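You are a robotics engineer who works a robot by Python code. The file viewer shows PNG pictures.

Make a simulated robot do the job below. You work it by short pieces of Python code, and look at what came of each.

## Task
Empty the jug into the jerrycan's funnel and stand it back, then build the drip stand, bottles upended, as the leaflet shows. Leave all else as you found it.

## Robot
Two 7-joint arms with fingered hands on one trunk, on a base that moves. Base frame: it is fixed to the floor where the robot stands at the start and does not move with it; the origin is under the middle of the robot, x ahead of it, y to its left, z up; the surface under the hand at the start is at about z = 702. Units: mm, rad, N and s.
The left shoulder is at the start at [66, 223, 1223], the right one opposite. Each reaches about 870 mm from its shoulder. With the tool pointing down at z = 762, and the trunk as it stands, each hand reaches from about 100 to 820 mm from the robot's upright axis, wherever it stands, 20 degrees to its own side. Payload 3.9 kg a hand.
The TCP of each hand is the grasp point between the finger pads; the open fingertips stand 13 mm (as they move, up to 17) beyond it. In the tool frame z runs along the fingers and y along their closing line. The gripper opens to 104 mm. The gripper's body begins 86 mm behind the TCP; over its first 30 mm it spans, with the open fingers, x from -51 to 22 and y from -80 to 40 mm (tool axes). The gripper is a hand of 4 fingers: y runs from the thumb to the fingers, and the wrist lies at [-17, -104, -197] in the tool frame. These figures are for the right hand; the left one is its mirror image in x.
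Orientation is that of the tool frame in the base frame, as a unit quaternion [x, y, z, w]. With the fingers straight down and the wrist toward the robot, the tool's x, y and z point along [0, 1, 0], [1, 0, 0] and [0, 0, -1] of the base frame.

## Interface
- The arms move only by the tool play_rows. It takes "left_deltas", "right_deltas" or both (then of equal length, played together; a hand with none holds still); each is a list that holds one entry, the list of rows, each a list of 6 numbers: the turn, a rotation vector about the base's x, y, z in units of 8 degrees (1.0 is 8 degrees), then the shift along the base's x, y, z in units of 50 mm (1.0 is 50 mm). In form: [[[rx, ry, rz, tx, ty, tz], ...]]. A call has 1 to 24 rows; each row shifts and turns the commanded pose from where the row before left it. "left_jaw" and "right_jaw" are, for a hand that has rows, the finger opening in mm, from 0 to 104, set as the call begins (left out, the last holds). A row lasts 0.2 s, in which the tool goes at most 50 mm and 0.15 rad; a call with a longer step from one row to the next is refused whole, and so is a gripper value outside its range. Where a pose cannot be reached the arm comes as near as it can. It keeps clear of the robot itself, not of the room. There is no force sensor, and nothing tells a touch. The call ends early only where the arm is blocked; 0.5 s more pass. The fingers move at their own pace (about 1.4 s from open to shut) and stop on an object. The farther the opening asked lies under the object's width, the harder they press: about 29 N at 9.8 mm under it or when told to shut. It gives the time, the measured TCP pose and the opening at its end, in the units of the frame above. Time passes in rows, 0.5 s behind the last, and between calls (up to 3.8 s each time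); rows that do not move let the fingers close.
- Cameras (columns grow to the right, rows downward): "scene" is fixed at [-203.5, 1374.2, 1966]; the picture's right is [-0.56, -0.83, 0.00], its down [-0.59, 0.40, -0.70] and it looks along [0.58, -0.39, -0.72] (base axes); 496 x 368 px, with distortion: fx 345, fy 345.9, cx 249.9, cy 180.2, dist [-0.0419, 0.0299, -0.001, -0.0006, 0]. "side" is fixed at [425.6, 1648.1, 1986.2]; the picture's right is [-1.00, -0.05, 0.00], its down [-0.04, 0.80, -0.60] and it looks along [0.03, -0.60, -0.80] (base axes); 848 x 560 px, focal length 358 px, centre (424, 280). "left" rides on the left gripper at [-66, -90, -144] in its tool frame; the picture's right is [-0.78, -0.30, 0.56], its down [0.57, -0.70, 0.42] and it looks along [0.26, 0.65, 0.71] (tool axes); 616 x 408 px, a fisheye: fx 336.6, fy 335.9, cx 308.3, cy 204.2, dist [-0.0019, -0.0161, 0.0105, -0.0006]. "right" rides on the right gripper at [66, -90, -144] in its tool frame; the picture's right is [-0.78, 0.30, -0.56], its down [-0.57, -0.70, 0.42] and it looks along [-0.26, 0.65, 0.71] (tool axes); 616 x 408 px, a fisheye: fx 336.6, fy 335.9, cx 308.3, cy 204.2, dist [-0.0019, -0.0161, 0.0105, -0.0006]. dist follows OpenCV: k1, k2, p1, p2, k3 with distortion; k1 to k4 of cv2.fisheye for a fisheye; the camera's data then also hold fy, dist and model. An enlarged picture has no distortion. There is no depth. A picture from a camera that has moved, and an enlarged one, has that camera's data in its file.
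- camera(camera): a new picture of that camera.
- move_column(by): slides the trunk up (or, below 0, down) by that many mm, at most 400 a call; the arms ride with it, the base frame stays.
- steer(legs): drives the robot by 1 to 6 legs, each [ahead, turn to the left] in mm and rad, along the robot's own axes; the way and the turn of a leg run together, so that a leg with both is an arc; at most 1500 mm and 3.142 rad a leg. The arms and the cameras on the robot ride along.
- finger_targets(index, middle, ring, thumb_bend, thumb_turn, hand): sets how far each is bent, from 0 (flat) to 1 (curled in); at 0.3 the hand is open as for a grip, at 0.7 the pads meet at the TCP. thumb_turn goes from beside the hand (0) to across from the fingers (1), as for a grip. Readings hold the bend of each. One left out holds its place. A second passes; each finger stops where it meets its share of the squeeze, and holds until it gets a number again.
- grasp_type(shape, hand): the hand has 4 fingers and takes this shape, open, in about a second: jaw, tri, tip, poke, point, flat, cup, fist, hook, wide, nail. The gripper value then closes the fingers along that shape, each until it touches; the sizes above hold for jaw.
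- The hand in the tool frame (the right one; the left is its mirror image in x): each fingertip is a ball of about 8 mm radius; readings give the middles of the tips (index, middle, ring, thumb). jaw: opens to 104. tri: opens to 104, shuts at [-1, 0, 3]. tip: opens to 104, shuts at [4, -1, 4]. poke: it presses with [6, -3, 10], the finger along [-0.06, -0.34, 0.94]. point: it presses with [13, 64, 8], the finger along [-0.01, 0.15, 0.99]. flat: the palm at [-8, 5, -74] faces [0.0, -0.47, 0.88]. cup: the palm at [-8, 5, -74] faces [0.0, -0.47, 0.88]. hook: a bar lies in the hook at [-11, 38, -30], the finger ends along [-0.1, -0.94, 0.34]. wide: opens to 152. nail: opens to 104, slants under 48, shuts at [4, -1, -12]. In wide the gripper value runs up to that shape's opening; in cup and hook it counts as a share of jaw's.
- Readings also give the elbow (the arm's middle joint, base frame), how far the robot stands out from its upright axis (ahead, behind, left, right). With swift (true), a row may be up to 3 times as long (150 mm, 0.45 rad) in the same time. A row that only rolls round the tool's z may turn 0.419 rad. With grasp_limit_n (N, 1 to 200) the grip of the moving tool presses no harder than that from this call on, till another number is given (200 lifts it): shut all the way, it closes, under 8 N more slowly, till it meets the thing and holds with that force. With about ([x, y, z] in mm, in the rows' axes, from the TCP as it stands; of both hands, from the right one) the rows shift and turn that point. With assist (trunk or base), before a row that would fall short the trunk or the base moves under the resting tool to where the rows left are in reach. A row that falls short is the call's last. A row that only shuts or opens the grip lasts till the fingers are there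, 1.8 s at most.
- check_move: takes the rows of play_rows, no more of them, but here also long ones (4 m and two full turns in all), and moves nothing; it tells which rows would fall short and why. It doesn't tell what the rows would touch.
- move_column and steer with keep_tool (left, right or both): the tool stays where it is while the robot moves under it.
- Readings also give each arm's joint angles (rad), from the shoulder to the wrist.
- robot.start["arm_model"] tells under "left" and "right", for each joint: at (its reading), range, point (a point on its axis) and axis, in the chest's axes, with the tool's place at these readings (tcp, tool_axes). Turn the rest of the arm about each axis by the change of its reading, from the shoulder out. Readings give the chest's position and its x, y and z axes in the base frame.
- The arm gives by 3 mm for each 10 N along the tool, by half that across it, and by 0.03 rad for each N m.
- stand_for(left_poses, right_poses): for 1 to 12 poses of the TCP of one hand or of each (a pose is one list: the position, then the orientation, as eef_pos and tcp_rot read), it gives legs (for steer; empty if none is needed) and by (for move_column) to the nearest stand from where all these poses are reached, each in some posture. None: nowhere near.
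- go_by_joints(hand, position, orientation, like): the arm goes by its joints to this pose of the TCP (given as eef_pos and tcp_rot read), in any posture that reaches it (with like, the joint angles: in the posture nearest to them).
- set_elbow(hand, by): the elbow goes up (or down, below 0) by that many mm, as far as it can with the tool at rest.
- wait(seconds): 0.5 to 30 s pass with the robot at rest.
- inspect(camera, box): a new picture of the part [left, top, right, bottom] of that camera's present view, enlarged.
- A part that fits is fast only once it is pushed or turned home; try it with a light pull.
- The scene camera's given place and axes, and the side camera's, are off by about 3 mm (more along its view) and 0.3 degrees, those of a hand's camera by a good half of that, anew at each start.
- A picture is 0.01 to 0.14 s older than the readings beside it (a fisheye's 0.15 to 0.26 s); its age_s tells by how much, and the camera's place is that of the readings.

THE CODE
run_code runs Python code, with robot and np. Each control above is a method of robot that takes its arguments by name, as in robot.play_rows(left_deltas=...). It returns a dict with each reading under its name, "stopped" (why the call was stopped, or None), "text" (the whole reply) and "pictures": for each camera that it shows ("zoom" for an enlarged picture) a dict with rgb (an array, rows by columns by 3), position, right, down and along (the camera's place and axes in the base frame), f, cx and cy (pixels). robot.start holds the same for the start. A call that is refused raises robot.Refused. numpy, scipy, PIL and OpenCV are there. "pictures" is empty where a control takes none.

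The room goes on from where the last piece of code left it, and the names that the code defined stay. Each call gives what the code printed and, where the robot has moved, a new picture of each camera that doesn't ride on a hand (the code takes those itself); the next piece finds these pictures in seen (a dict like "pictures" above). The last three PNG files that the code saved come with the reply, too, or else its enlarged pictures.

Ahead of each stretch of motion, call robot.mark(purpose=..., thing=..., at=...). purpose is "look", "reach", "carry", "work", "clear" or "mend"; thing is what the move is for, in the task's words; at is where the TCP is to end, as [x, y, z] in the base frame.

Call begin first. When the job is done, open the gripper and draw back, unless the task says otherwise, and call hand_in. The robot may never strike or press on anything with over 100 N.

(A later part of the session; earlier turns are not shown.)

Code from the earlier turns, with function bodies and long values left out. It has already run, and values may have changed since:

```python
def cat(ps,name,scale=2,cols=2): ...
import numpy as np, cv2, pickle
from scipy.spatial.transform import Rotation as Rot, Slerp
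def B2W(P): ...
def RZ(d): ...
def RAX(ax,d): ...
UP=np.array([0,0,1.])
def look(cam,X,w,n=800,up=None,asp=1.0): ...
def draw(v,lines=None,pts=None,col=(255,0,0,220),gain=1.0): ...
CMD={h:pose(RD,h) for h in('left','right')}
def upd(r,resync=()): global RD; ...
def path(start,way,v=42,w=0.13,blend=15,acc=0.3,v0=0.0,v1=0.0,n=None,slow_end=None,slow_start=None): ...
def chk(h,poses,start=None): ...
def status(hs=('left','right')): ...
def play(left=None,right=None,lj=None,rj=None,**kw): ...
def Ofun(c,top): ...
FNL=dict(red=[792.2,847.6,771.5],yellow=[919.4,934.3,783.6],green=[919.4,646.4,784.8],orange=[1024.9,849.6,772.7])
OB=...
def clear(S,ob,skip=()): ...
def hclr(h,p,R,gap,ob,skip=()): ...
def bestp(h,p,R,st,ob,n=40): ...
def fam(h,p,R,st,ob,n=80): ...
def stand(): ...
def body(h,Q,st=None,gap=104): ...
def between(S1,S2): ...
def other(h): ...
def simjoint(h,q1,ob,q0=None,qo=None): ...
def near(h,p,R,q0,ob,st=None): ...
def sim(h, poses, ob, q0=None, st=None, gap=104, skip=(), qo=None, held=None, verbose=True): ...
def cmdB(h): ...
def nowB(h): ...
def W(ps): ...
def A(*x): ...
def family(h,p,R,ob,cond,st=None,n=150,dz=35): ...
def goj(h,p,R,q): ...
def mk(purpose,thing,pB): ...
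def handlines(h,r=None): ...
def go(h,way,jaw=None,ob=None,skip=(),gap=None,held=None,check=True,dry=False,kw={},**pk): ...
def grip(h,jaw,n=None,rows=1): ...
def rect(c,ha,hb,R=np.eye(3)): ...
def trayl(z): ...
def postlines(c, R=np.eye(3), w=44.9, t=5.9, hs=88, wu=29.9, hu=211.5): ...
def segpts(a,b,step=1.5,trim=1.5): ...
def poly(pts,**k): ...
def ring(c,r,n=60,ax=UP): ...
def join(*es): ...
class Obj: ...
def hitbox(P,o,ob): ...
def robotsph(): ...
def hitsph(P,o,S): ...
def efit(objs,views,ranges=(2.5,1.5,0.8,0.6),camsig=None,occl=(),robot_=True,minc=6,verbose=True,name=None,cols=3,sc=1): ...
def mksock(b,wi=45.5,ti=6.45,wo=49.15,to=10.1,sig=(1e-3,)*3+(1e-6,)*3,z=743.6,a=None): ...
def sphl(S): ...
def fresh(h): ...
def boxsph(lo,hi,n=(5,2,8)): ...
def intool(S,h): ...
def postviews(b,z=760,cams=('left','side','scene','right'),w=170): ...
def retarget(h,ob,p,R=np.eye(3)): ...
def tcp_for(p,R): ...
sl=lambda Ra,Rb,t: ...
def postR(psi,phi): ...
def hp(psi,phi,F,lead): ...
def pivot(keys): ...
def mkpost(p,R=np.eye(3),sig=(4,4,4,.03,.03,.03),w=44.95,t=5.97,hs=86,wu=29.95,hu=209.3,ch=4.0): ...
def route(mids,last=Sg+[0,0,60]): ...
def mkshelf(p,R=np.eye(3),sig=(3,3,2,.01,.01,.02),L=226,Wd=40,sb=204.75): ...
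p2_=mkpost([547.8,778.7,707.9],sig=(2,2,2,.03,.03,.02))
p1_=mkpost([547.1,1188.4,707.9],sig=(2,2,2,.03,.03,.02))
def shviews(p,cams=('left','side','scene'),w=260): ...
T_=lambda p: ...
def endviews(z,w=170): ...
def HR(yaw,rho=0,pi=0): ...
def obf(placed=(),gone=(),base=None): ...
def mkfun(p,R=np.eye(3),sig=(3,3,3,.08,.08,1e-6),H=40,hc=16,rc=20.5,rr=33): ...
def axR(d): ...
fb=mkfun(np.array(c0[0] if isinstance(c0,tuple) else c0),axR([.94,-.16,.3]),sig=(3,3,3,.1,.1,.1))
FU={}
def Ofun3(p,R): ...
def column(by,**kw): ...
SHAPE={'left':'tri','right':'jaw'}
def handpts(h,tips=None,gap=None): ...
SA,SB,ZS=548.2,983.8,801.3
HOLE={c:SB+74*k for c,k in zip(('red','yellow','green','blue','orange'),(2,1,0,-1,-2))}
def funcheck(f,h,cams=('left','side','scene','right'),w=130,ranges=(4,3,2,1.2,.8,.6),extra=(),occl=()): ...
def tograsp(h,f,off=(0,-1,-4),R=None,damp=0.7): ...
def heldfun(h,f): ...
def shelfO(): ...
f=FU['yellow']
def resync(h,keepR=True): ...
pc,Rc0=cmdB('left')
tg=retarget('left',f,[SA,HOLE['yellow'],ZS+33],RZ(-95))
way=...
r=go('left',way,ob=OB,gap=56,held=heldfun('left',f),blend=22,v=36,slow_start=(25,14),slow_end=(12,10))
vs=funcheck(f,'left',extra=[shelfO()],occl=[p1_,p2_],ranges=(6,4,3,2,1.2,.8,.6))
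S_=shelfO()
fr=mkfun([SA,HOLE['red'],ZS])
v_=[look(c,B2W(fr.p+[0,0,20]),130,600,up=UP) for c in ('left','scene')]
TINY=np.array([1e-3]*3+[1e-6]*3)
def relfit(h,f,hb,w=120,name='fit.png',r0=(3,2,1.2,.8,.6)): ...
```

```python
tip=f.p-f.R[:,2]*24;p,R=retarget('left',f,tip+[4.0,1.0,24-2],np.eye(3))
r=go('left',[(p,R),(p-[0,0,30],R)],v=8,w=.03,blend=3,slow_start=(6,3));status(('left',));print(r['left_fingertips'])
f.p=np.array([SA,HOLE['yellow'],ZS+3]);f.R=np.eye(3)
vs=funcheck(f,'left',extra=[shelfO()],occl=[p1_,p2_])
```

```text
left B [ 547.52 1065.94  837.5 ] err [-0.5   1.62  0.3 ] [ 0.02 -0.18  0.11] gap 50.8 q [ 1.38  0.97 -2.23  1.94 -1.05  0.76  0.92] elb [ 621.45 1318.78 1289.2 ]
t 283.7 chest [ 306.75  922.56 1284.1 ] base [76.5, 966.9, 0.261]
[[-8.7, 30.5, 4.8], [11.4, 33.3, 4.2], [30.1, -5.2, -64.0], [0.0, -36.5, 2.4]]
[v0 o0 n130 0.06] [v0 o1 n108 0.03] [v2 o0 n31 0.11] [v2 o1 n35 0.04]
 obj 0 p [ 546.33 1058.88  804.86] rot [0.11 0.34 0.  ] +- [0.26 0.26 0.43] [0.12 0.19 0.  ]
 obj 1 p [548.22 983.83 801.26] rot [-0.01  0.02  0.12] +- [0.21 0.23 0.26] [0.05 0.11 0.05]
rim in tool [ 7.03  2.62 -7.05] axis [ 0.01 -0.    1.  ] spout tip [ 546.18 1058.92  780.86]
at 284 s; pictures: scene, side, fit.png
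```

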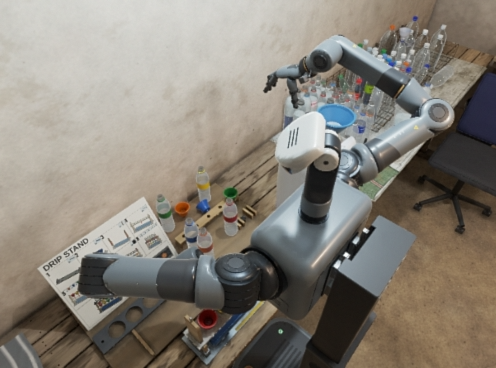

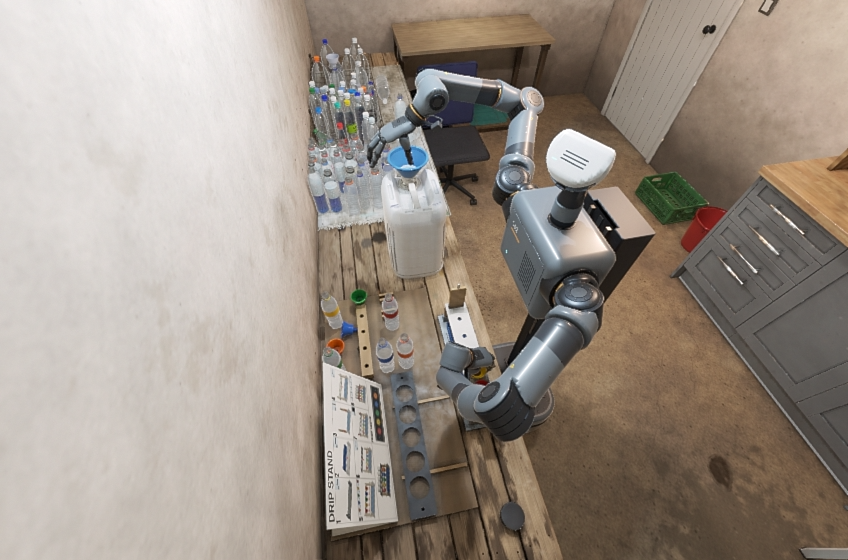

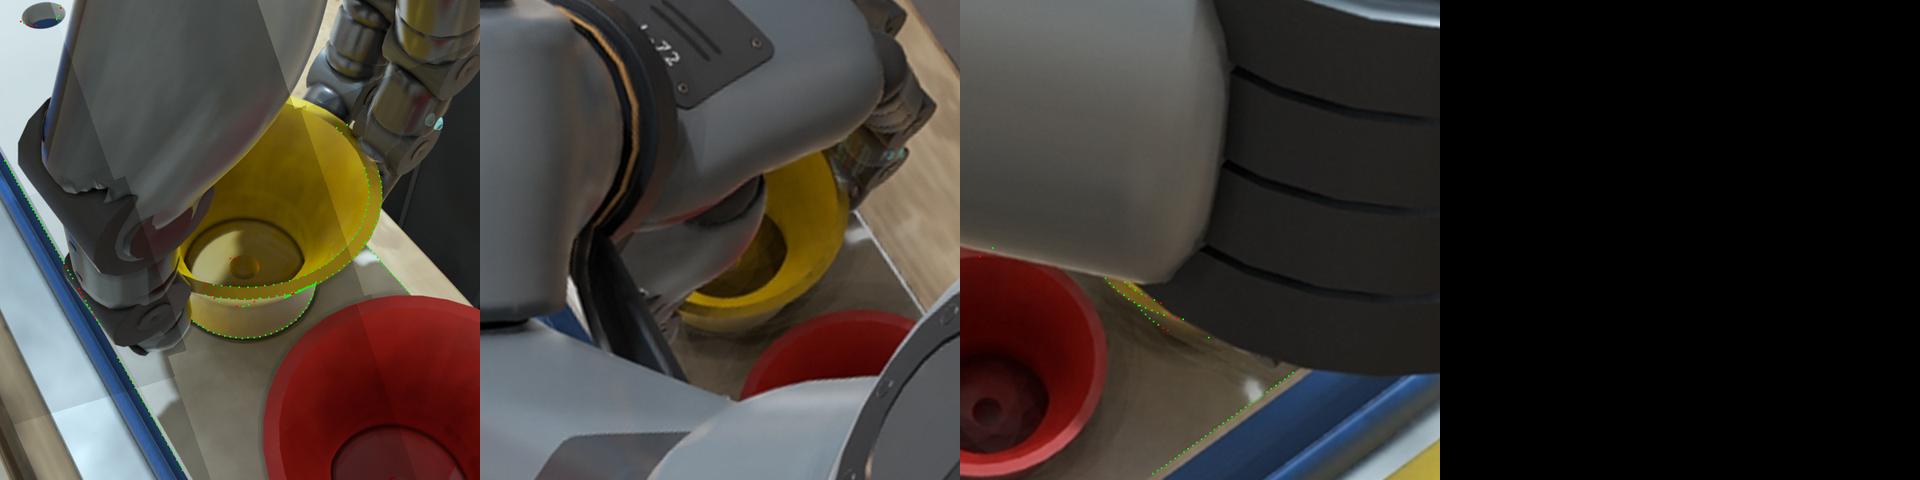

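```python
p,R=cmdB('left')
r=play(left=W([(p+[0.8,-.5,-2.5],R)]))
mk('clear','yellow funnel',p+[0,0,50])
r=grip('left',80)
OB['s_yellow']=Ofun([SA,HOLE['yellow']],ZS+40)
r=go('left',[(p+[0,-2,50],R),(np.array([660,1110,915.]),HR(-172)),(np.array([780,1215,900.]),HR(180))],ob=OB,gap=80,blend=22,slow_start=(20,16));status()
f.p=np.array([SA,HOLE['yellow'],ZS]);f.R=np.eye(3)
vs=funcheck(f,'left',extra=[shelfO()],occl=[p1_,p2_],w=200)
SHAPE['right']='tri'
go_=np.array(FNL['orange'])-[0,0,2];po=np.array([SA,HOLE['orange'],ZS+37]);o=obf(gone=('orange',))
for rho in (10,15,20):
    print(rho,[(yaw,min(hclr('right',go_+[0,0,d],HR(yaw,rho),76,o) for d in (0,40,80,120,160))) for yaw in range(-60,-19,10)])
    print('  place',[(yaw,min(hclr('right',po+[0,0,d],HR(yaw,rho),78,o)[0] for d in (0,30,60))) for yaw in range(-195,46,15)])
fam('right',go_,HR(-40,17),stand(),o)
```

```text
left gap 79.9 tips [[-11.1, 47.4, 3.6], [11.2, 48.0, 3.6], [30.0, -6.7, -54.2], [-0.6, -49.1, 2.5]] bend [0.39, 0.39, 0.95, 0.39, 0.99]
left n=12 err 0.0 margin 0.34(q3@0) arm 123 post1@0 hand 6 s_yellow@0 other 323 self 165 qend [ 1.47  0.94 -2.15  1.18 -0.87  1.46  0.2 ]
left B [ 779.91 1215.02  901.9 ] err [-0.09  0.02  1.9 ] [-0.02 -0.16  0.02] gap 79.1 q [ 1.46  0.95 -2.14  1.19 -0.88  1.46  0.21] elb [ 633.02 1304.37 1308.9 ]
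right B [ 735.38  558.28 1328.4 ] err [ 0.22  0.05 -0.1 ] [ 0.01 -0.01 -0.07] gap 103.8 q [ 1.49  2.38 -1.12  2.07 -1.13  1.07 -3.01] elb [ 288.39  458.71 1400.5 ]
t 288.3 chest [ 306.8   922.75 1283.8 ] base [76.5, 966.9, 0.261]
[v0 o1 n1 0.04] [v1 o0 n138 0.13] [v1 o1 n189 0.10] [v2 o0 n49 0.10] [v2 o1 n92 0.03]
 obj 0 p [ 547.58 1058.76  800.98] rot [ 0.23 -0.36 -0.  ] +- [0.25 0.29 0.38] [0.31 0.25 0.  ]
 obj 1 p [548.06 983.8  801.26] rot [-0.01  0.04  0.16] +- [0.17 0.2  0.26] [0.05 0.1  0.03]
rim in tool [156.32 232.81  60.32] axis [-0.01 -0.    1.  ] spout tip [ 547.73 1058.86  776.99]
10 [(-60, (-9, 'b_green')), (-50, (-1, 'b_green')), (-40, (12, 'wall')), (-30, (7, 'wall')), (-20, (3, 'wall'))]
  place [(-195, 23), (-180, 24), (-165, 21), (-150, 9), (-135, -3), (-120, -14), (-105, -15), (-90, -16), (-75, -15), (-60, -15), (-45, -15), (-30, -18), (-15, -18), (0, -15), (15, -14), (30, -12), (45, -12)]
15 [(-60, (-4, 'b_green')), (-50, (8, 'b_green')), (-40, (15, 'wall')), (-30, (8, 'wall')), (-20, (4, 'wall'))]
  place [(-195, 22), (-180, 23), (-165, 21), (-150, 9), (-135, -1), (-120, -12), (-105, -14), (-90, -16), (-75, -15), (-60, -15), (-45, -20), (-30, -20), (-15, -20), (0, -20), (15, -19), (30, -12), (45, -16)]
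20 [(-60, (6, 'b_green')), (-50, (19, 'b_green')), (-40, (17, 'wall')), (-30, (10, 'wall')), (-20, (5, 'wall'))]
  place [(-195, 22), (-180, 22), (-165, 21), (-150, 9), (-135, 0), (-120, -10), (-105, -15), (-90, -16), (-75, -15), (-60, -16), (-45, -19), (-30, -20), (-15, -17), (0, -17), (15, -19), (30, -17), (45, -12)]
       (np.float64(39.0), np.float64(0.63), 39, 'b_red', 186) [ 0.94  0.23 -1.5   0.69  0.4  -0.8   2.14] [ 630.  706. 1118.]
       (np.float64(37.0), np.float64(0.42), 37, 'b_red', 155) [ 0.76  0.02 -0.74  0.53 -0.17 -0.79  1.82] [ 597.  747. 1085.]
       (np.float64(34.0), np.float64(0.34), 39, 'b_red', 149) [ 0.74 -0.06 -0.47  0.47 -0.39 -0.76  1.74] [ 592.  764. 1085.]
       (np.float64(32.0), np.float64(0.32), 42, 'b_blue', 204) [ 1.24  0.13 -2.13  0.36 -1.78  0.57 -1.29] [ 659.  748. 1173.]
       (np.float64(29.0), np.float64(0.29), 36, 'b_red', 147) [ 0.69 -0.11  0.2   0.72  2.56  0.77 -1.98] [ 587.  755. 1077.]
at 288 s; pictures: scene, side, fit.png
```

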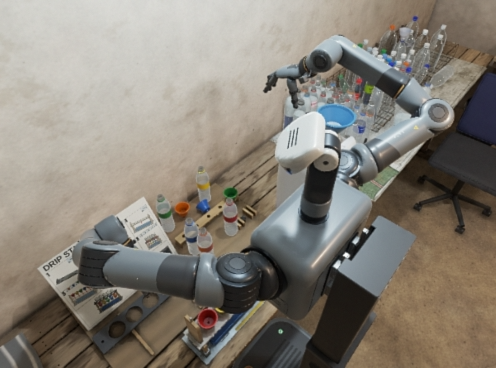

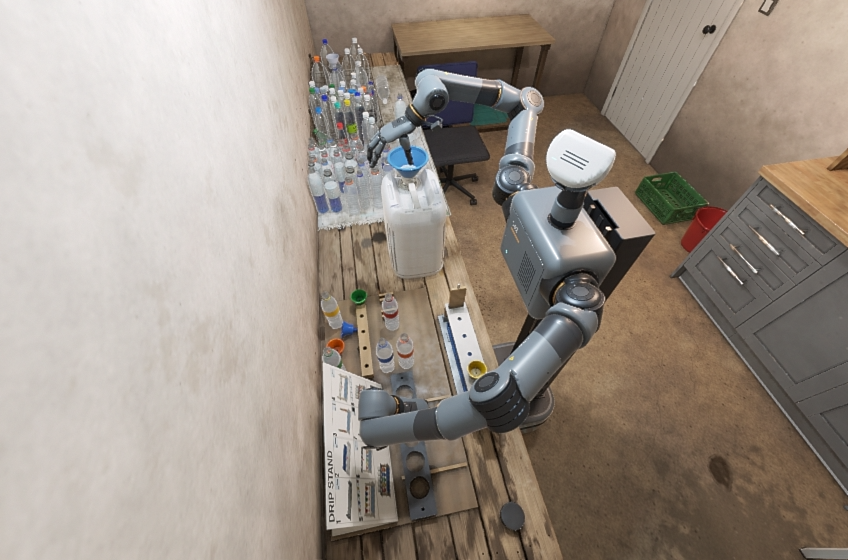

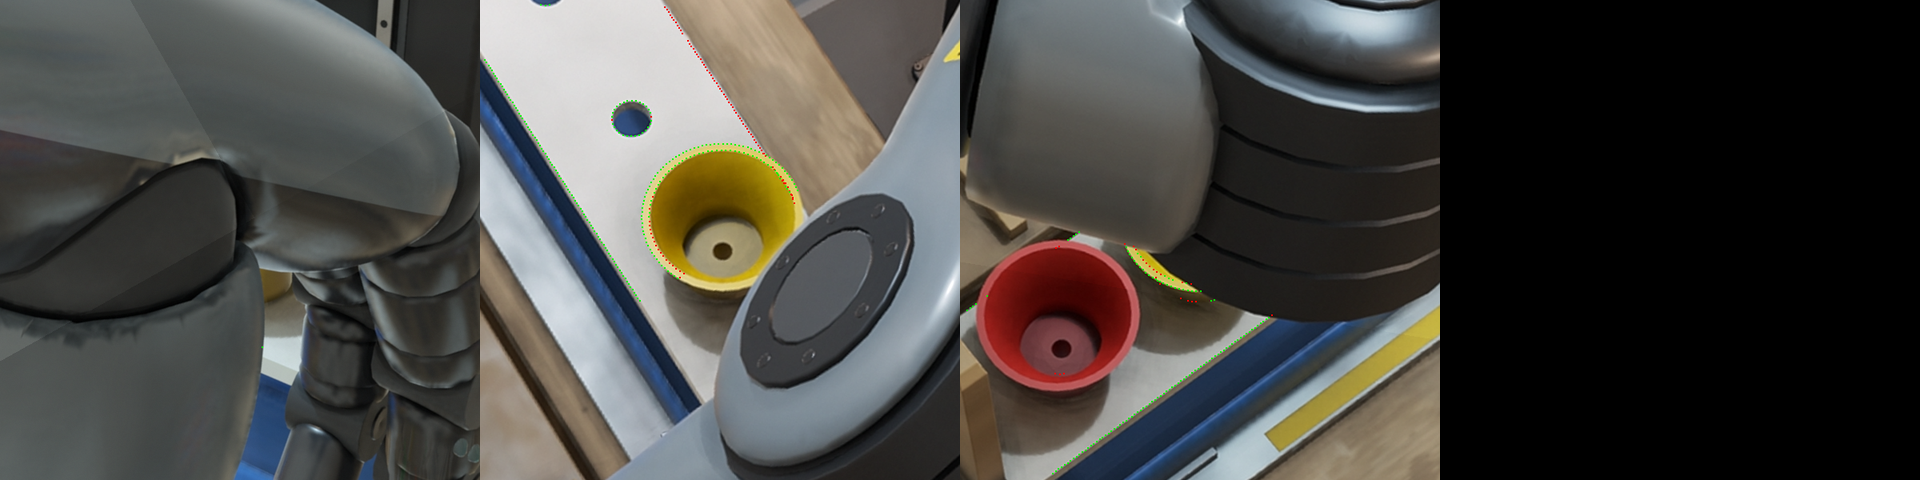

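```python
rho=18;Ro=HR(-44,rho);o=obf(gone=('orange',))
u=fb.R[:,2]
def bluegrasp(gam,sgn,roll=0,s=13):
    y=np.cross([0,0,1.],u);y=sgn*y/np.linalg.norm(y);dn=np.cross(np.cross([0,0,-1.],u),-u);dn=dn/np.linalg.norm(dn)*np.sign(-dn[2])
    z=-u*np.cos(np.radians(gam))+dn*np.sin(np.radians(gam));R=RAX(u,roll)@np.c_[np.cross(y,z),y,z]
    return fb.p+u*s-R[:,2]*3,R
SHAPE['right']='jaw';ob_=obf(gone=('orange','blue'))
for sgn in (1,-1):
  for gam in (70,80,90,100):
    print(sgn,gam,[(roll,min(hclr('right',bluegrasp(gam,sgn,roll)[0]+[0,0,d],bluegrasp(gam,sgn,roll)[1],54,ob_,skip=('table',)) for d in (0,20,50))) for roll in (-25,-12,0,12,25)])
SHAPE['right']='tri'
top=go_+[-8,0,215];p0,R0=cmdB('right')
starts={'rows':None,'f1':np.array([0.94,0.23,-1.5,0.69,0.4,-0.8,2.14])}
for k,q in starts.items():
    if q is None:
        ps=path((p0,R0),[(np.array([900,760,1130.]),HR(-10,rho)),(top,Ro),(go_,Ro)],blend=30,w=.14);Q=sim('right',ps,o,gap=76)
    else:
        q=near('right',top,Ro,q,o)[5];simjoint('right',q,o);Q=sim('right',path((top,Ro),[(go_,Ro)]),o,q0=q,gap=76)
    for ye in (-170,170):
        w2=[(top,Ro),(np.array([850,820,1020.]),HR(-44+(ye+44)*.35,rho)),(np.array([700,830,1000.]),HR(-44+(ye+44)*.7,rho)),(np.array([570,836,920.]),HR(ye,rho)),(po,HR(ye,rho))]
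        print('  ',ye,end=' ');sim('right',path((go_,Ro),w2,blend=25,w=.14),o,q0=Q[-1],gap=60)
```

```text
1 70 [(-25, (-16, 'b_yellow')), (-12, (-30, 'b_yellow')), (0, (-32, 'b_yellow')), (12, (-34, 'b_yellow')), (25, (-34, 'b_yellow'))]
1 80 [(-25, (8, 'b_yellow')), (-12, (-6, 'b_yellow')), (0, (-11, 'b_yellow')), (12, (-14, 'b_yellow')), (25, (-16, 'b_yellow'))]
1 90 [(-25, (3, 'b_red')), (-12, (13, 'rack')), (0, (10, 'b_yellow')), (12, (6, 'b_yellow')), (25, (3, 'b_yellow'))]
1 100 [(-25, (-20, 'b_red')), (-12, (6, 'rack')), (0, (8, 'rack')), (12, (8, 'rack')), (25, (3, 'rack'))]
-1 70 [(-25, (-58, 'b_green')), (-12, (-19, 'b_green')), (0, (-8, 'rack')), (12, (-9, 'rack')), (25, (-8, 'rack'))]
-1 80 [(-25, (-25, 'b_green')), (-12, (-7, 'rack')), (0, (-9, 'rack')), (12, (-9, 'rack')), (25, (-11, 'rack'))]
-1 90 [(-25, (-26, 'b_green')), (-12, (-10, 'rack')), (0, (-11, 'rack')), (12, (-9, 'rack')), (25, (-11, 'rack'))]
-1 100 [(-25, (-22, 'b_blue')), (-12, (-26, 'b_blue')), (0, (-12, 'rack')), (12, (-11, 'rack')), (25, (-10, 'rack'))]
right n=21 err 0.0 margin 0.03(q7@0) arm 36 b_blue@20 hand 19 wall@20 other 206 self 199 qend [ 1.09  0.18 -1.41  0.41 -2.48  0.73 -1.29]
   -170 right n=26 err 0.0 margin 0.03(q6@16) arm 39 b_blue@0 hand 21 wall@0 other 189 self 148 qend [ 0.99  0.57 -1.65  1.68 -1.58  1.59  1.29]
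   170 right n=36 err 169.8 margin 0.03(q7@15) arm 39 b_blue@0 hand 21 wall@0 other 206 self 107 qend [ 2.07 -0.18 -2.51  1.78 -2.83 -0.73 -2.44]
right clear -51 wall other arm 211 dev 300 zmin 986 dq [-0.4  -1.75 -0.13 -0.6   1.66 -2.42  5.09]
right n=9 err 0.0 margin 0.61(q2@8) arm 36 b_blue@8 hand 19 wall@8 other 206 self 183 qend [ 0.94  0.21 -1.49  0.66  0.39 -0.84  2.2 ]
   -170 right n=26 err 176.2 margin 0.03(q7@11) arm -21 jer@15 hand -13 post2@19 other 205 self -20 qend [-0.76 -0.37 -0.66  1.98 -0.88 -1.98  2.97]
   170 right n=36 err 0.0 margin 0.34(q4@31) arm 39 jer@35 hand 21 wall@0 other 206 self 154 qend [ 0.99  0.72 -1.62  2.07  1.65 -1.42 -1.34]
at 288 s; pictures: none, as the robot has not moved
```

```python
ps=path((p0,R0),[(np.array([900,760,1130.]),HR(-10,rho)),(top,Ro),(go_,Ro)],blend=30,w=.14);Qo=sim('right',ps,o,gap=76)
for zz in (960,985):
  w2=[(go_+[-8,0,190],Ro),(np.array([880,835,1000.]),HR(-80,rho)),(np.array([700,838,zz]),HR(-140,rho)),(np.array([570,838,905.]),HR(-172,rho)),(po,HR(-172,rho))]
  ps=path((go_,Ro),w2,blend=25,w=.14);Qp=sim('right',ps,o,q0=Qo[-1],gap=60);print(Qp[:,5].max())
gb,Rb_=bluegrasp(90,1,-8);print(gb,Rb_)
SHAPE['right']='jaw';o3=obf(placed=('orange',),gone=('blue',))
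fam('right',gb,Rb_,stand(),o3)
Rin=Rb_.T@fb.R;pin=Rb_.T@(fb.p-gb)
def blueplace(yaw,lean,dz=8):
    Rf=axR([0,0,1]);Rh=axR(u).T@Rb_;a=np.degrees(np.arctan2(Rh[1,2],Rh[0,2]));Rh=RZ(yaw)@RAX([0,1,0],lean)@RZ(-a)@Rh
    return np.array([SA,HOLE['blue'],ZS+dz])-Rh@pin,Rh
for yaw in (-45,-30,-15,0,15):
    for lean in (0,10):
        p_,R_=blueplace(yaw,lean);print(yaw,lean,hclr('right',p_,R_,48,o3),end=' ');print(bestp('right',p_,R_,stand(),o3))
```

```text
right n=21 err 0.0 margin 0.03(q7@0) arm 36 b_blue@20 hand 19 wall@20 other 206 self 199 qend [ 1.09  0.18 -1.41  0.41 -2.48  0.73 -1.29]
right n=25 err 0.0 margin 0.03(q6@15) arm 33 jer@24 hand 21 wall@0 other 172 self 155 qend [ 0.92  0.58 -1.58  1.68 -1.63  1.63  1.31]
1.97713
right n=25 err 0.0 margin 0.03(q6@15) arm 39 b_blue@0 hand 21 wall@0 other 173 self 158 qend [ 0.98  0.58 -1.63  1.67 -1.58  1.59  1.31]
1.97713
[972.86 763.46 734.59] [[-0.95  0.14  0.27]
 [ 0.1   0.98 -0.17]
 [-0.29 -0.13 -0.95]]
       (np.float64(50.0), np.float64(0.69), 50, 'b_red', 201) [ 0.75  0.35 -0.73  0.72  1.27 -0.8  -1.44] [ 610.  655. 1099.]
       (np.float64(50.0), np.float64(0.69), 50, 'b_yellow', 229) [ 0.99  0.47 -1.44  0.72  1.98 -0.56 -1.46] [ 643.  642. 1150.]
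       (np.float64(40.0), np.float64(0.4), 50, 'b_yellow', 221) [ 1.02  0.41 -2.1   0.43  0.05  0.58  0.95] [ 638.  653. 1138.]
       (np.float64(36.0), np.float64(0.36), 38, 'b_red', 179) [ 0.84 -0.04  0.54  0.49  0.24 -1.   -1.82] [ 619.  737. 1107.]
       (np.float64(18.0), np.float64(0.18), 49, 'b_red', 200) [ 0.8   0.18  0.37  0.21 -2.51  0.87  1.06] [ 623.  678. 1111.]
       (np.float64(18.0), np.float64(0.18), 45, 'b_red', 195) [ 1.16 -0.08  2.39  0.69  2.16  0.89  0.58] [ 643.  755. 1146.]
       (np.float64(13.0), np.float64(0.13), 50, 'b_yellow', 208) [ 1.1   0.03  1.96  0.16 -0.99 -0.82 -1.99] [ 649.  716. 1146.]
-45 0 (-3, 'shelf') (np.float64(55.0), np.float64(0.55), 120, 'table', 83)
-45 10 (1, 'shelf') (np.float64(61.0), np.float64(0.61), 140, 'shelf', 81)
-30 0 (-2, 'shelf') (np.float64(67.0), np.float64(0.67), 127, 'table', 103)
-30 10 (1, 'shelf') (np.float64(67.0), np.float64(0.67), 148, 'shelf', 99)
-15 0 (-2, 'shelf') (np.float64(62.0), np.float64(0.62), 97, 'jer', 142)
-15 10 (1, 'shelf') (np.float64(72.0), np.float64(0.72), 92, 'jer', 132)
0 0 (-1, 'shelf') (np.float64(77.0), np.float64(0.84), 77, 'jer', 160)
0 10 (1, 'shelf') (np.float64(80.0), np.float64(0.82), 80, 'jer', 146)
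15 0 (0, 'shelf') (np.float64(59.0), np.float64(0.59), 85, 'post2', 173)
15 10 (1, 'shelf') (np.float64(62.0), np.float64(0.76), 62, 'jer', 160)
at 288 s; pictures: none, as the robot has not moved
```

```python
mk('reach','orange funnel',go_)
r=upd(robot.grasp_type(shape='tri',hand='right'));SHAPE['right']='tri';OB.pop('f_orange')
r=go('right',[(np.array([900,760,1130.]),HR(-10,rho)),(top,Ro),(go_+[-4,0,120],Ro),(go_+[-1,0,30],Ro)],jaw=76,ob=OB,blend=30,w=.14,slow_end=(70,22));status();print(r['right_fingertips'])
f=FU['orange'];vs=funcheck(f,'right')
pn,Rn=nowB('right');cat([draw(look(c,B2W(pn+[0,0,80]),330,640,up=UP),handlines('right')) for c in ('right','scene','side')],'g.png',1,3)
```

```text
right n=22 err 0.0 margin 0.03(q7@0) arm 51 b_blue@21 hand 20 wall@21 other 204 self 214 qend [ 1.13  0.31 -1.44  0.65 -2.47  0.84 -1.22]
left B [ 780.06 1215.19  901.9 ] err [0.06 0.19 1.9 ] [ 0.05 -0.25  0.27] gap 79.1 q [ 1.46  0.94 -2.14  1.19 -0.88  1.46  0.21] elb [ 632.92 1304.8  1308.4 ]
right B [1025.4   851.41  800.3 ] err [ 1.8   2.07 -0.55] [ 0.14  0.01 -0.31] gap 74.4 q [ 1.11  0.3  -1.38  0.62 -2.52  0.84 -1.25] elb [ 662.74  700.18 1170.8 ]
t 294.2 chest [ 308.04  922.75 1284.8 ] base [76.5, 966.9, 0.261]
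[[11.1, 45.0, 3.3], [-10.7, 46.0, 4.8], [-29.8, -6.8, -54.2], [0.2, -46.1, 2.5]]
[v1 o0 n89 0.10] [v2 o0 n190 0.08] [v3 o0 n120 0.10]
 obj 0 p [1024.64  849.26  732.6 ] rot [-0.01  0.31  0.  ] +- [0.3  0.32 0.5 ] [0.11 0.11 0.  ]
rim in tool [-10.42   1.16  25.73] axis [0.01 0.   1.  ] spout tip [1024.51  849.26  708.6 ]
at 294 s; pictures: scene, side, fit.png, g.png
```

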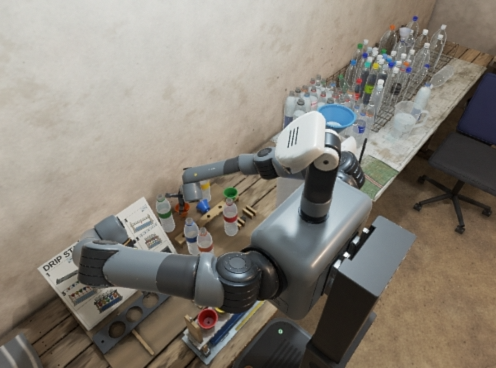

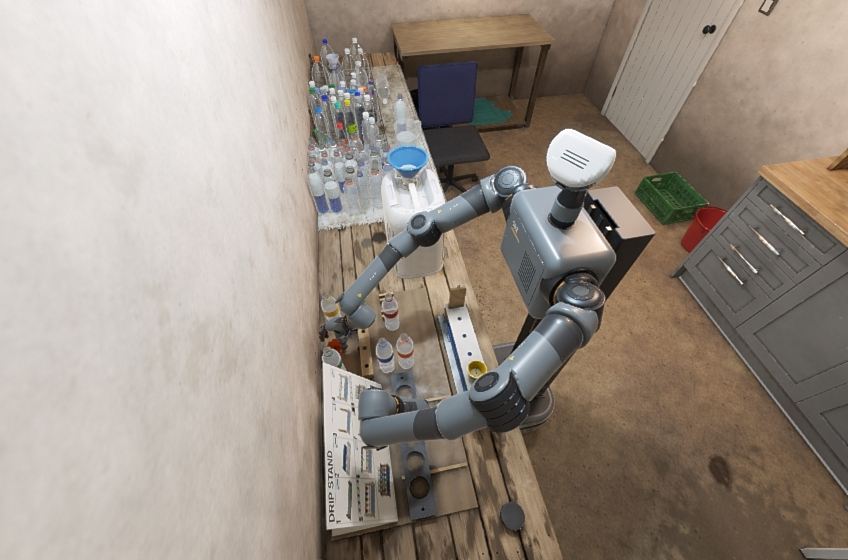

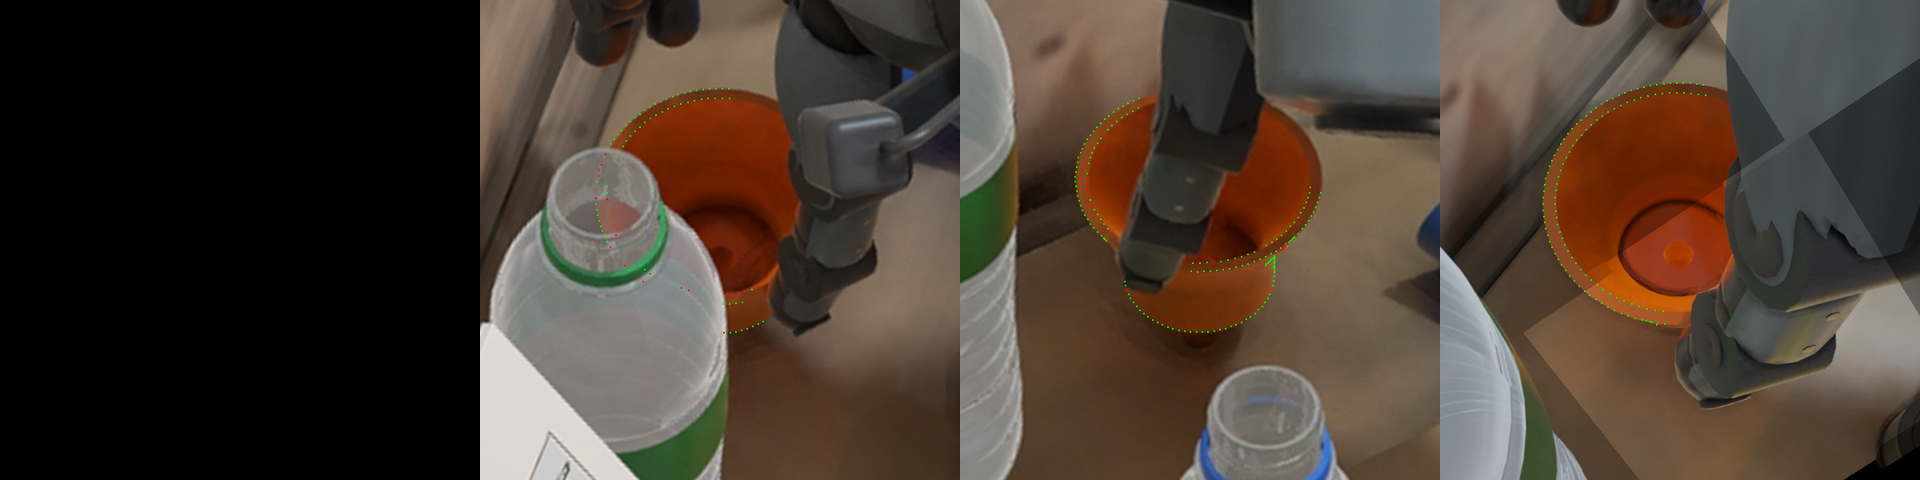

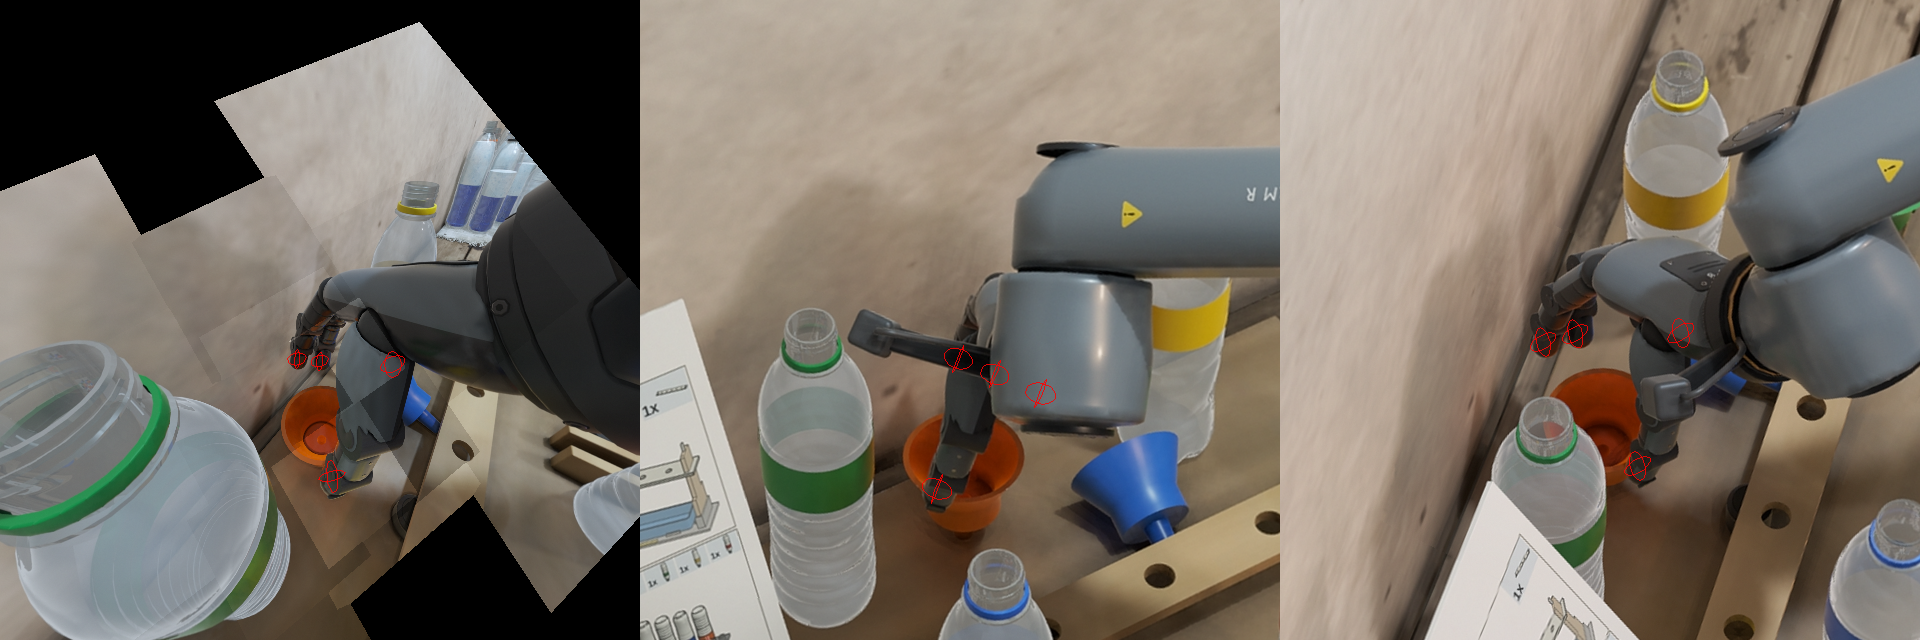

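```python
vcap=[look('right',B2W([938,853,720]),110,800,up=UP)]
tg=tograsp('right',f,off=(0.8,-1,-3.5),damp=0.6);print(tg[0])
r=go('right',[(tg[0]+[0,0,18],tg[1]),tg],v=10,blend=4)
r=grip('right',0,6);status(('right',))
vs=funcheck(f,'right',cams=('side','scene','right'))
vcap.append(look('right',B2W([938,853,720]),110,800,up=UP));cat(vcap,'c.png',1,2)
```

```text
[1024.72  847.57  769.35]
right gap 54.1 tips [[10.2, 38.2, 4.4], [-11.2, 32.4, 4.1], [-29.8, -6.8, -54.2], [0.1, -35.2, 2.8]] bend [0.46, 0.51, 0.95, 0.5, 1.0]
right B [1023.8   848.72  769.1 ] err [-0.92  1.15 -0.25] [ 0.14  0.01 -0.31] gap 54.1 q [ 1.09  0.15 -1.4   0.35 -2.48  0.71 -1.31] elb [ 650.07  740.83 1155.8 ]
t 297.1 chest [ 307.68  922.12 1287.9 ] base [76.5, 966.9, 0.261]
[v0 o0 n84 0.10] [v1 o0 n194 0.08] [v2 o0 n118 0.12]
 obj 0 p [1022.88  850.83  733.74] rot [-0.35  5.07 -0.  ] +- [0.32 0.32 0.5 ] [0.11 0.16 0.  ]
rim in tool [ 4.73  0.22 -3.17] axis [0.09 0.01 1.  ] spout tip [1020.76  850.68  709.83]
at 297 s; pictures: scene, side, fit.png, c.png
```

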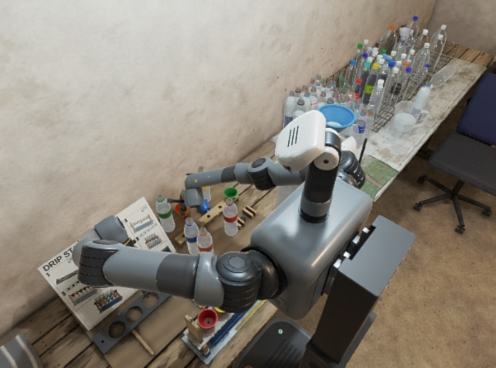

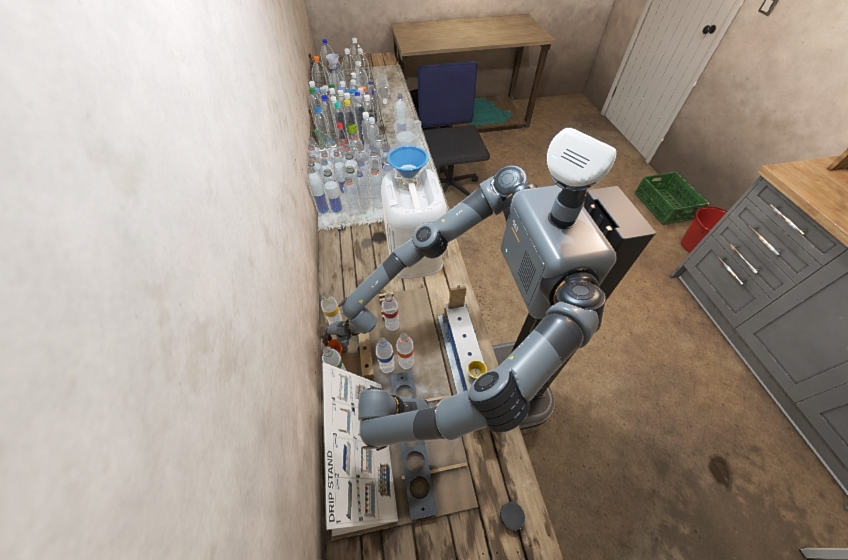

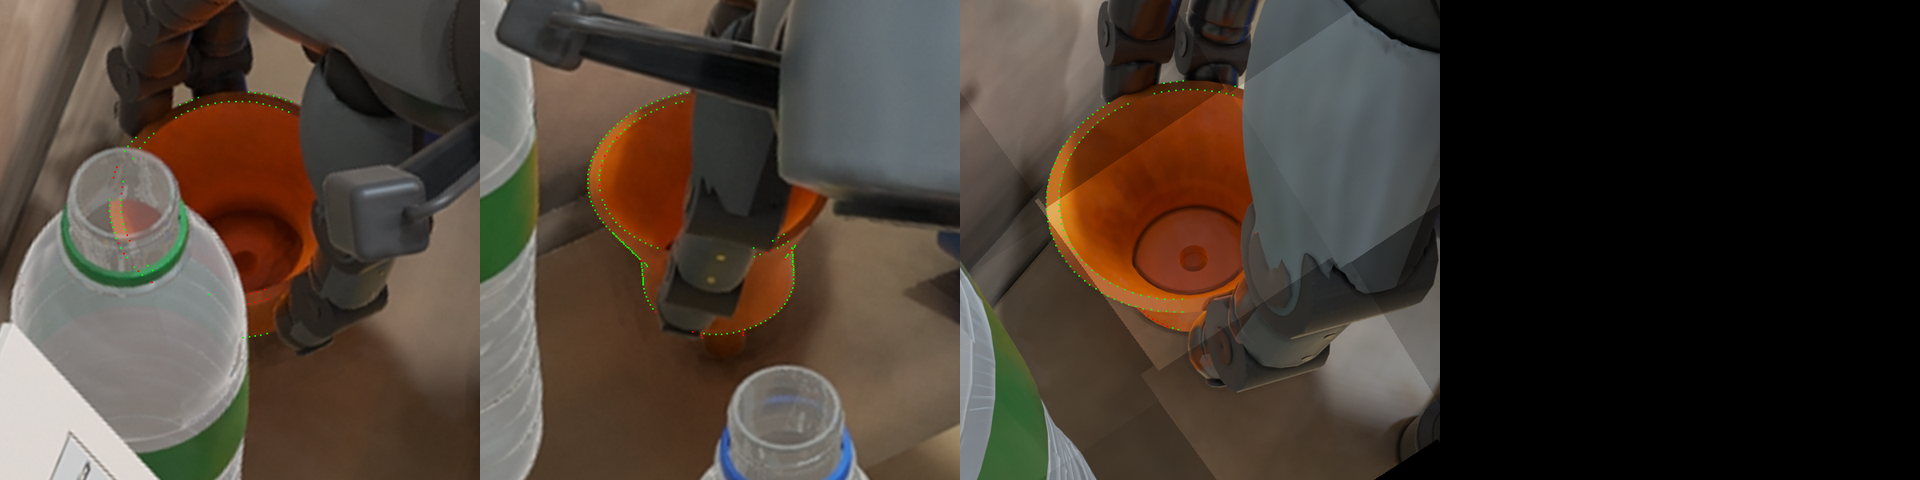

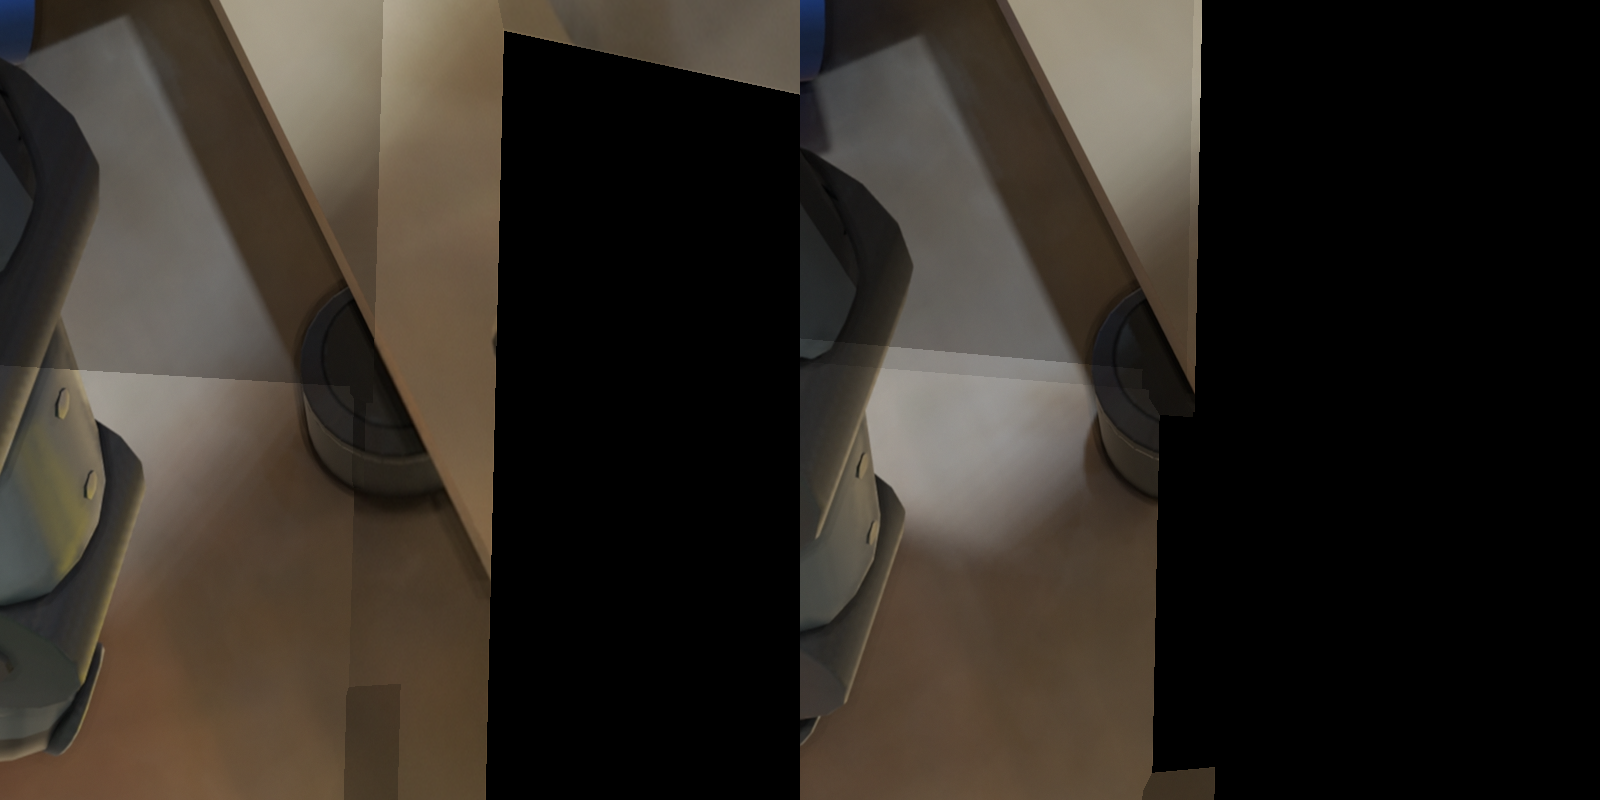

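```python
pc,Rc0=cmdB('right');tg=retarget('right',f,[SA,HOLE['orange'],ZS+33],RZ(-128));hf=heldfun('right',f)
best=None
for t1 in (0,10,20):
  for t2 in (0,10,20):
    way=[(pc+[0,0,30],Rc0),(pc+[-10,0,190],Rc0),(np.array([880,835,1000.]),RAX([0,1,0],-t1)@RZ(-36)@Rc0),(np.array([700,838,985.]),RAX([0,1,0],-t2)@RZ(-96)@Rc0),(tg[0]+[18,2,45],tg[1]),tg]
    ps=path((pc,Rc0),way,blend=22,v=38,w=.14,slow_start=(20,14),slow_end=(12,10));Q=sim('right',ps,OB,gap=56,held=hf,verbose=(t1==t2));print(t1,t2,Q[:,5].max().round(2))
    if best is None and Q[:,5].max()<1.88: best=way
print(best is not None)
if best: print(chk('right',W(path((pc,Rc0),best,blend=22,v=38,w=.14,slow_start=(20,14),slow_end=(12,10)))))
```

```text
right n=26 err 0.0 margin 0.03(q6@12) arm 40 b_blue@0 hand 21 wall@0 other 172 self 154 held 9 shelf@25 qend [ 1.    0.55 -1.62  1.66 -1.51  1.68  1.36]
0 0 1.98
0 10 1.98
0 20 1.98
10 0 1.98
right n=27 err 0.0 margin 0.03(q6@17) arm 40 b_blue@0 hand 21 wall@0 other 182 self 153 held 9 shelf@26 qend [ 0.93  0.55 -1.54  1.66 -1.57  1.75  1.36]
10 10 1.98
10 20 1.98
20 0 1.98
20 10 1.98
right n=28 err 0.0 margin 0.03(q6@17) arm 35 jer@27 hand 21 wall@0 other 193 self 151 held 9 shelf@27 qend [ 0.89  0.54 -1.49  1.66 -1.61  1.79  1.36]
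20 20 1.98
False
at 297 s; pictures: none, as the robot has not moved
```

```python
PK=dict(blend=22,v=38,w=.14,slow_start=(20,14),slow_end=(12,10))
for y1,y2,z2,y3 in ((-20,-60,930,-115),(-15,-45,920,-100),(-30,-75,930,-120)):
    way=[(pc+[0,0,30],Rc0),(pc+[-10,0,175],Rc0),(np.array([860,845,1000.]),RZ(y1)@Rc0),(np.array([690,845,z2]),RZ(y2)@Rc0),(np.array([625,845,885.]),RZ(y3)@Rc0),(tg[0]+[8,1,12],tg[1]),tg]
    ps=path((pc,Rc0),way,**PK);Q=sim('right',ps,OB,gap=56,held=hf);print(Q[:,5].round(2));print(chk('right',W(ps))[:200])
```

```text
right n=27 err 0.0 margin 0.03(q6@17) arm 27 jer@26 hand 21 wall@0 other 175 self 150 held 9 shelf@26 qend [ 0.83  0.54 -1.43  1.66 -1.67  1.84  1.36]
[0.75 0.8  0.86 0.94 1.01 1.08 1.19 1.32 1.46 1.58 1.71 1.83 1.93 1.98 1.96 1.98 1.97 1.98 1.97 1.96 1.95 1.92 1.9  1.88 1.86 1.85 1.84]
every row is in reach
right fingertips at the last pose, as now bent (base frame): [[296.0, 922.0, 871.0], [294.0, 942.0, 863.0], [318.0, 994.0, 908.0], [360.0, 958.0, 864.0]]
right n=29 err 0.0 margin 0.03(q6@14) arm 23 jer@28 hand 15 post2@21 other 177 self 132 held 9 shelf@28 qend [ 0.8   0.53 -1.4   1.66 -1.69  1.87  1.35]
[0.75 0.8  0.86 0.93 1.01 1.08 1.18 1.3  1.41 1.53 1.64 1.75 1.84 1.93 1.98 1.97 1.98 1.97 1.98 1.97 1.97 1.96 1.95 1.94 1.93 1.92 1.9  1.88 1.87]
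every row is in reach
right fingertips at the last pose, as now bent (base frame): [[296.0, 922.0, 871.0], [294.0, 942.0, 863.0], [318.0, 994.0, 908.0], [360.0, 958.0, 864.0]]
right n=26 err 0.0 margin 0.03(q6@14) arm 29 jer@25 hand 21 wall@0 other 175 self 152 held 9 shelf@25 qend [ 0.85  0.54 -1.45  1.66 -1.65  1.82  1.36]
[0.75 0.8  0.86 0.94 1.02 1.09 1.21 1.38 1.54 1.68 1.82 1.92 1.98 1.97 1.98 1.97 1.97 1.97 1.96 1.93 1.9  1.87 1.85 1.84 1.83 1.82]
every row is in reach
right fingertips at the last pose, as now bent (base frame): [[297.0, 922.0, 872.0], [294.0, 942.0, 864.0], [319.0, 994.0, 908.0], [360.0, 958.0, 865.0]]
at 297 s; pictures: scene, side
```

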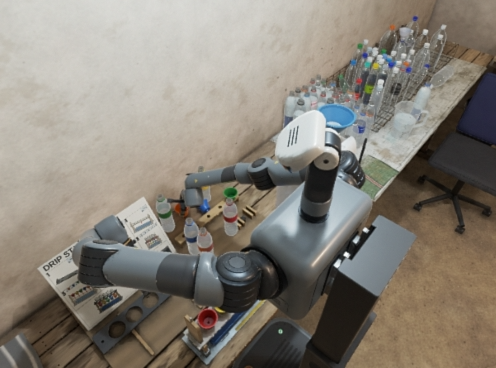

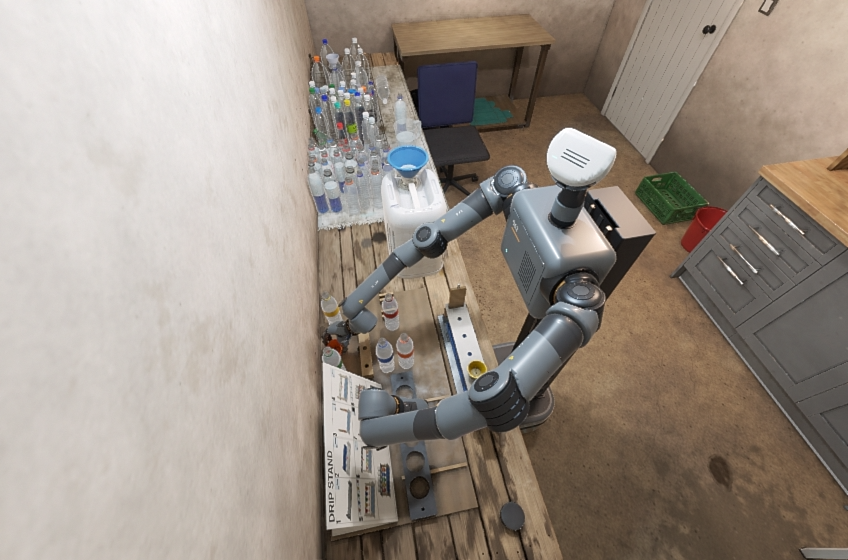

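```python
def jerclr(h,Q):
    S,_=body(h,Q);return clear(S[:,:18],{k:OB[k] for k in('jer','jfun')})[0]
for zz,ye in ((985,-128),(1020,-128),(1050,-128),(1020,-120)):
    tg=retarget('right',f,[SA,HOLE['orange'],ZS+33],RZ(ye))
    way=[(pc+[0,0,30],Rc0),(pc+[-10,0,190],Rc0),(np.array([880,835,1010.]),RZ(-36)@Rc0),(np.array([700,838,zz]),RZ(-100)@Rc0),(tg[0]+[18,2,60],tg[1]),tg]
    ps=path((pc,Rc0),way,**PK);ps2=ps+[(tg[0]-[0,0,d],tg[1]) for d in (16,33)];Q=sim('right',ps2,OB,gap=56);print(jerclr('right',Q).round()[10:]);print(chk('right',W(ps))[:60])
for o_ in family('right',tg[0]-[0,0,33],tg[1],OB,lambda q:q[5]>0 and q[4]<0): print(o_[:5],o_[5],o_[6].round())
```

```text
right n=29 err 0.0 margin 0.03(q6@16) arm 40 b_blue@0 hand 21 wall@0 other 170 self 144 qend [ 0.97  0.5  -1.65  1.57 -1.54  1.64  1.31]
[149. 146. 139. 157. 166. 172. 167. 161. 148. 132. 115.  97.  79.  66.  61.  59.  57.  56.  55.]
every row is in reach
right fingertips at the last pose, as 
right n=30 err 0.0 margin 0.03(q6@17) arm 40 b_blue@0 hand 21 wall@0 other 173 self 142 qend [ 1.04  0.5  -1.73  1.57 -1.48  1.58  1.31]
[149. 148. 143. 161. 176. 184. 189. 184. 177. 165. 147. 130. 112.  94.  83.  77.  74.  73.  70.  69.]
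every row is in reach
right fingertips at the last pose, as 
right n=30 err 0.0 margin 0.03(q6@12) arm 40 b_blue@0 hand 21 wall@0 other 177 self 140 qend [ 1.09  0.49 -1.79  1.57 -1.42  1.54  1.3 ]
[149. 148. 148. 175. 189. 201. 203. 204. 196. 182. 164. 146. 128. 110.  97.  91.  88.  86.  83.  81.]
every row is in reach
right fingertips at the last pose, as 
right n=29 err 0.0 margin 0.03(q6@12) arm 40 b_blue@0 hand 21 wall@0 other 173 self 139 qend [ 1.06  0.45 -1.75  1.58 -1.52  1.62  1.25]
[149. 146. 149. 171. 181. 188. 186. 181. 170. 153. 137. 121. 105.  94.  88.  85.  84.  82.  81.]
every row is in reach
right fingertips at the last pose, as 
(np.float64(5.0), np.float64(0.05), 31, 'jer', 133) [ 0.69  0.45 -1.35  1.59 -1.9   1.96  1.2 ] [ 585.  625. 1087.]
(np.float64(16.0), np.float64(0.16), 39, 'jer', 143) [ 0.82  0.47 -1.49  1.58 -1.77  1.85  1.23] [ 611.  630. 1111.]
(np.float64(28.0), np.float64(0.28), 58, 'jer', 152) [ 0.95  0.47 -1.63  1.58 -1.63  1.73  1.25] [ 634.  639. 1138.]
(np.float64(55.0), np.float64(0.55), 108, 'b_orange', 169) [ 1.24  0.4  -1.94  1.58 -1.34  1.46  1.23] [ 672.  676. 1201.]
(np.float64(50.0), np.float64(0.5), 108, 'b_orange', 171) [ 1.36  0.35 -2.07  1.58 -1.2   1.35  1.19] [ 682.  699. 1228.]
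(np.float64(24.0), np.float64(0.24), 108, 'b_orange', 170) [ 1.61  0.2  -2.32  1.61 -0.87  1.11  1.05] [ 687.  758. 1283.]
(np.float64(12.0), np.float64(0.12), 108, 'b_orange', 167) [ 1.73  0.09 -2.45  1.63 -0.65  1.    0.93] [ 679.  795. 1308.]
at 297 s; pictures: scene, side
```

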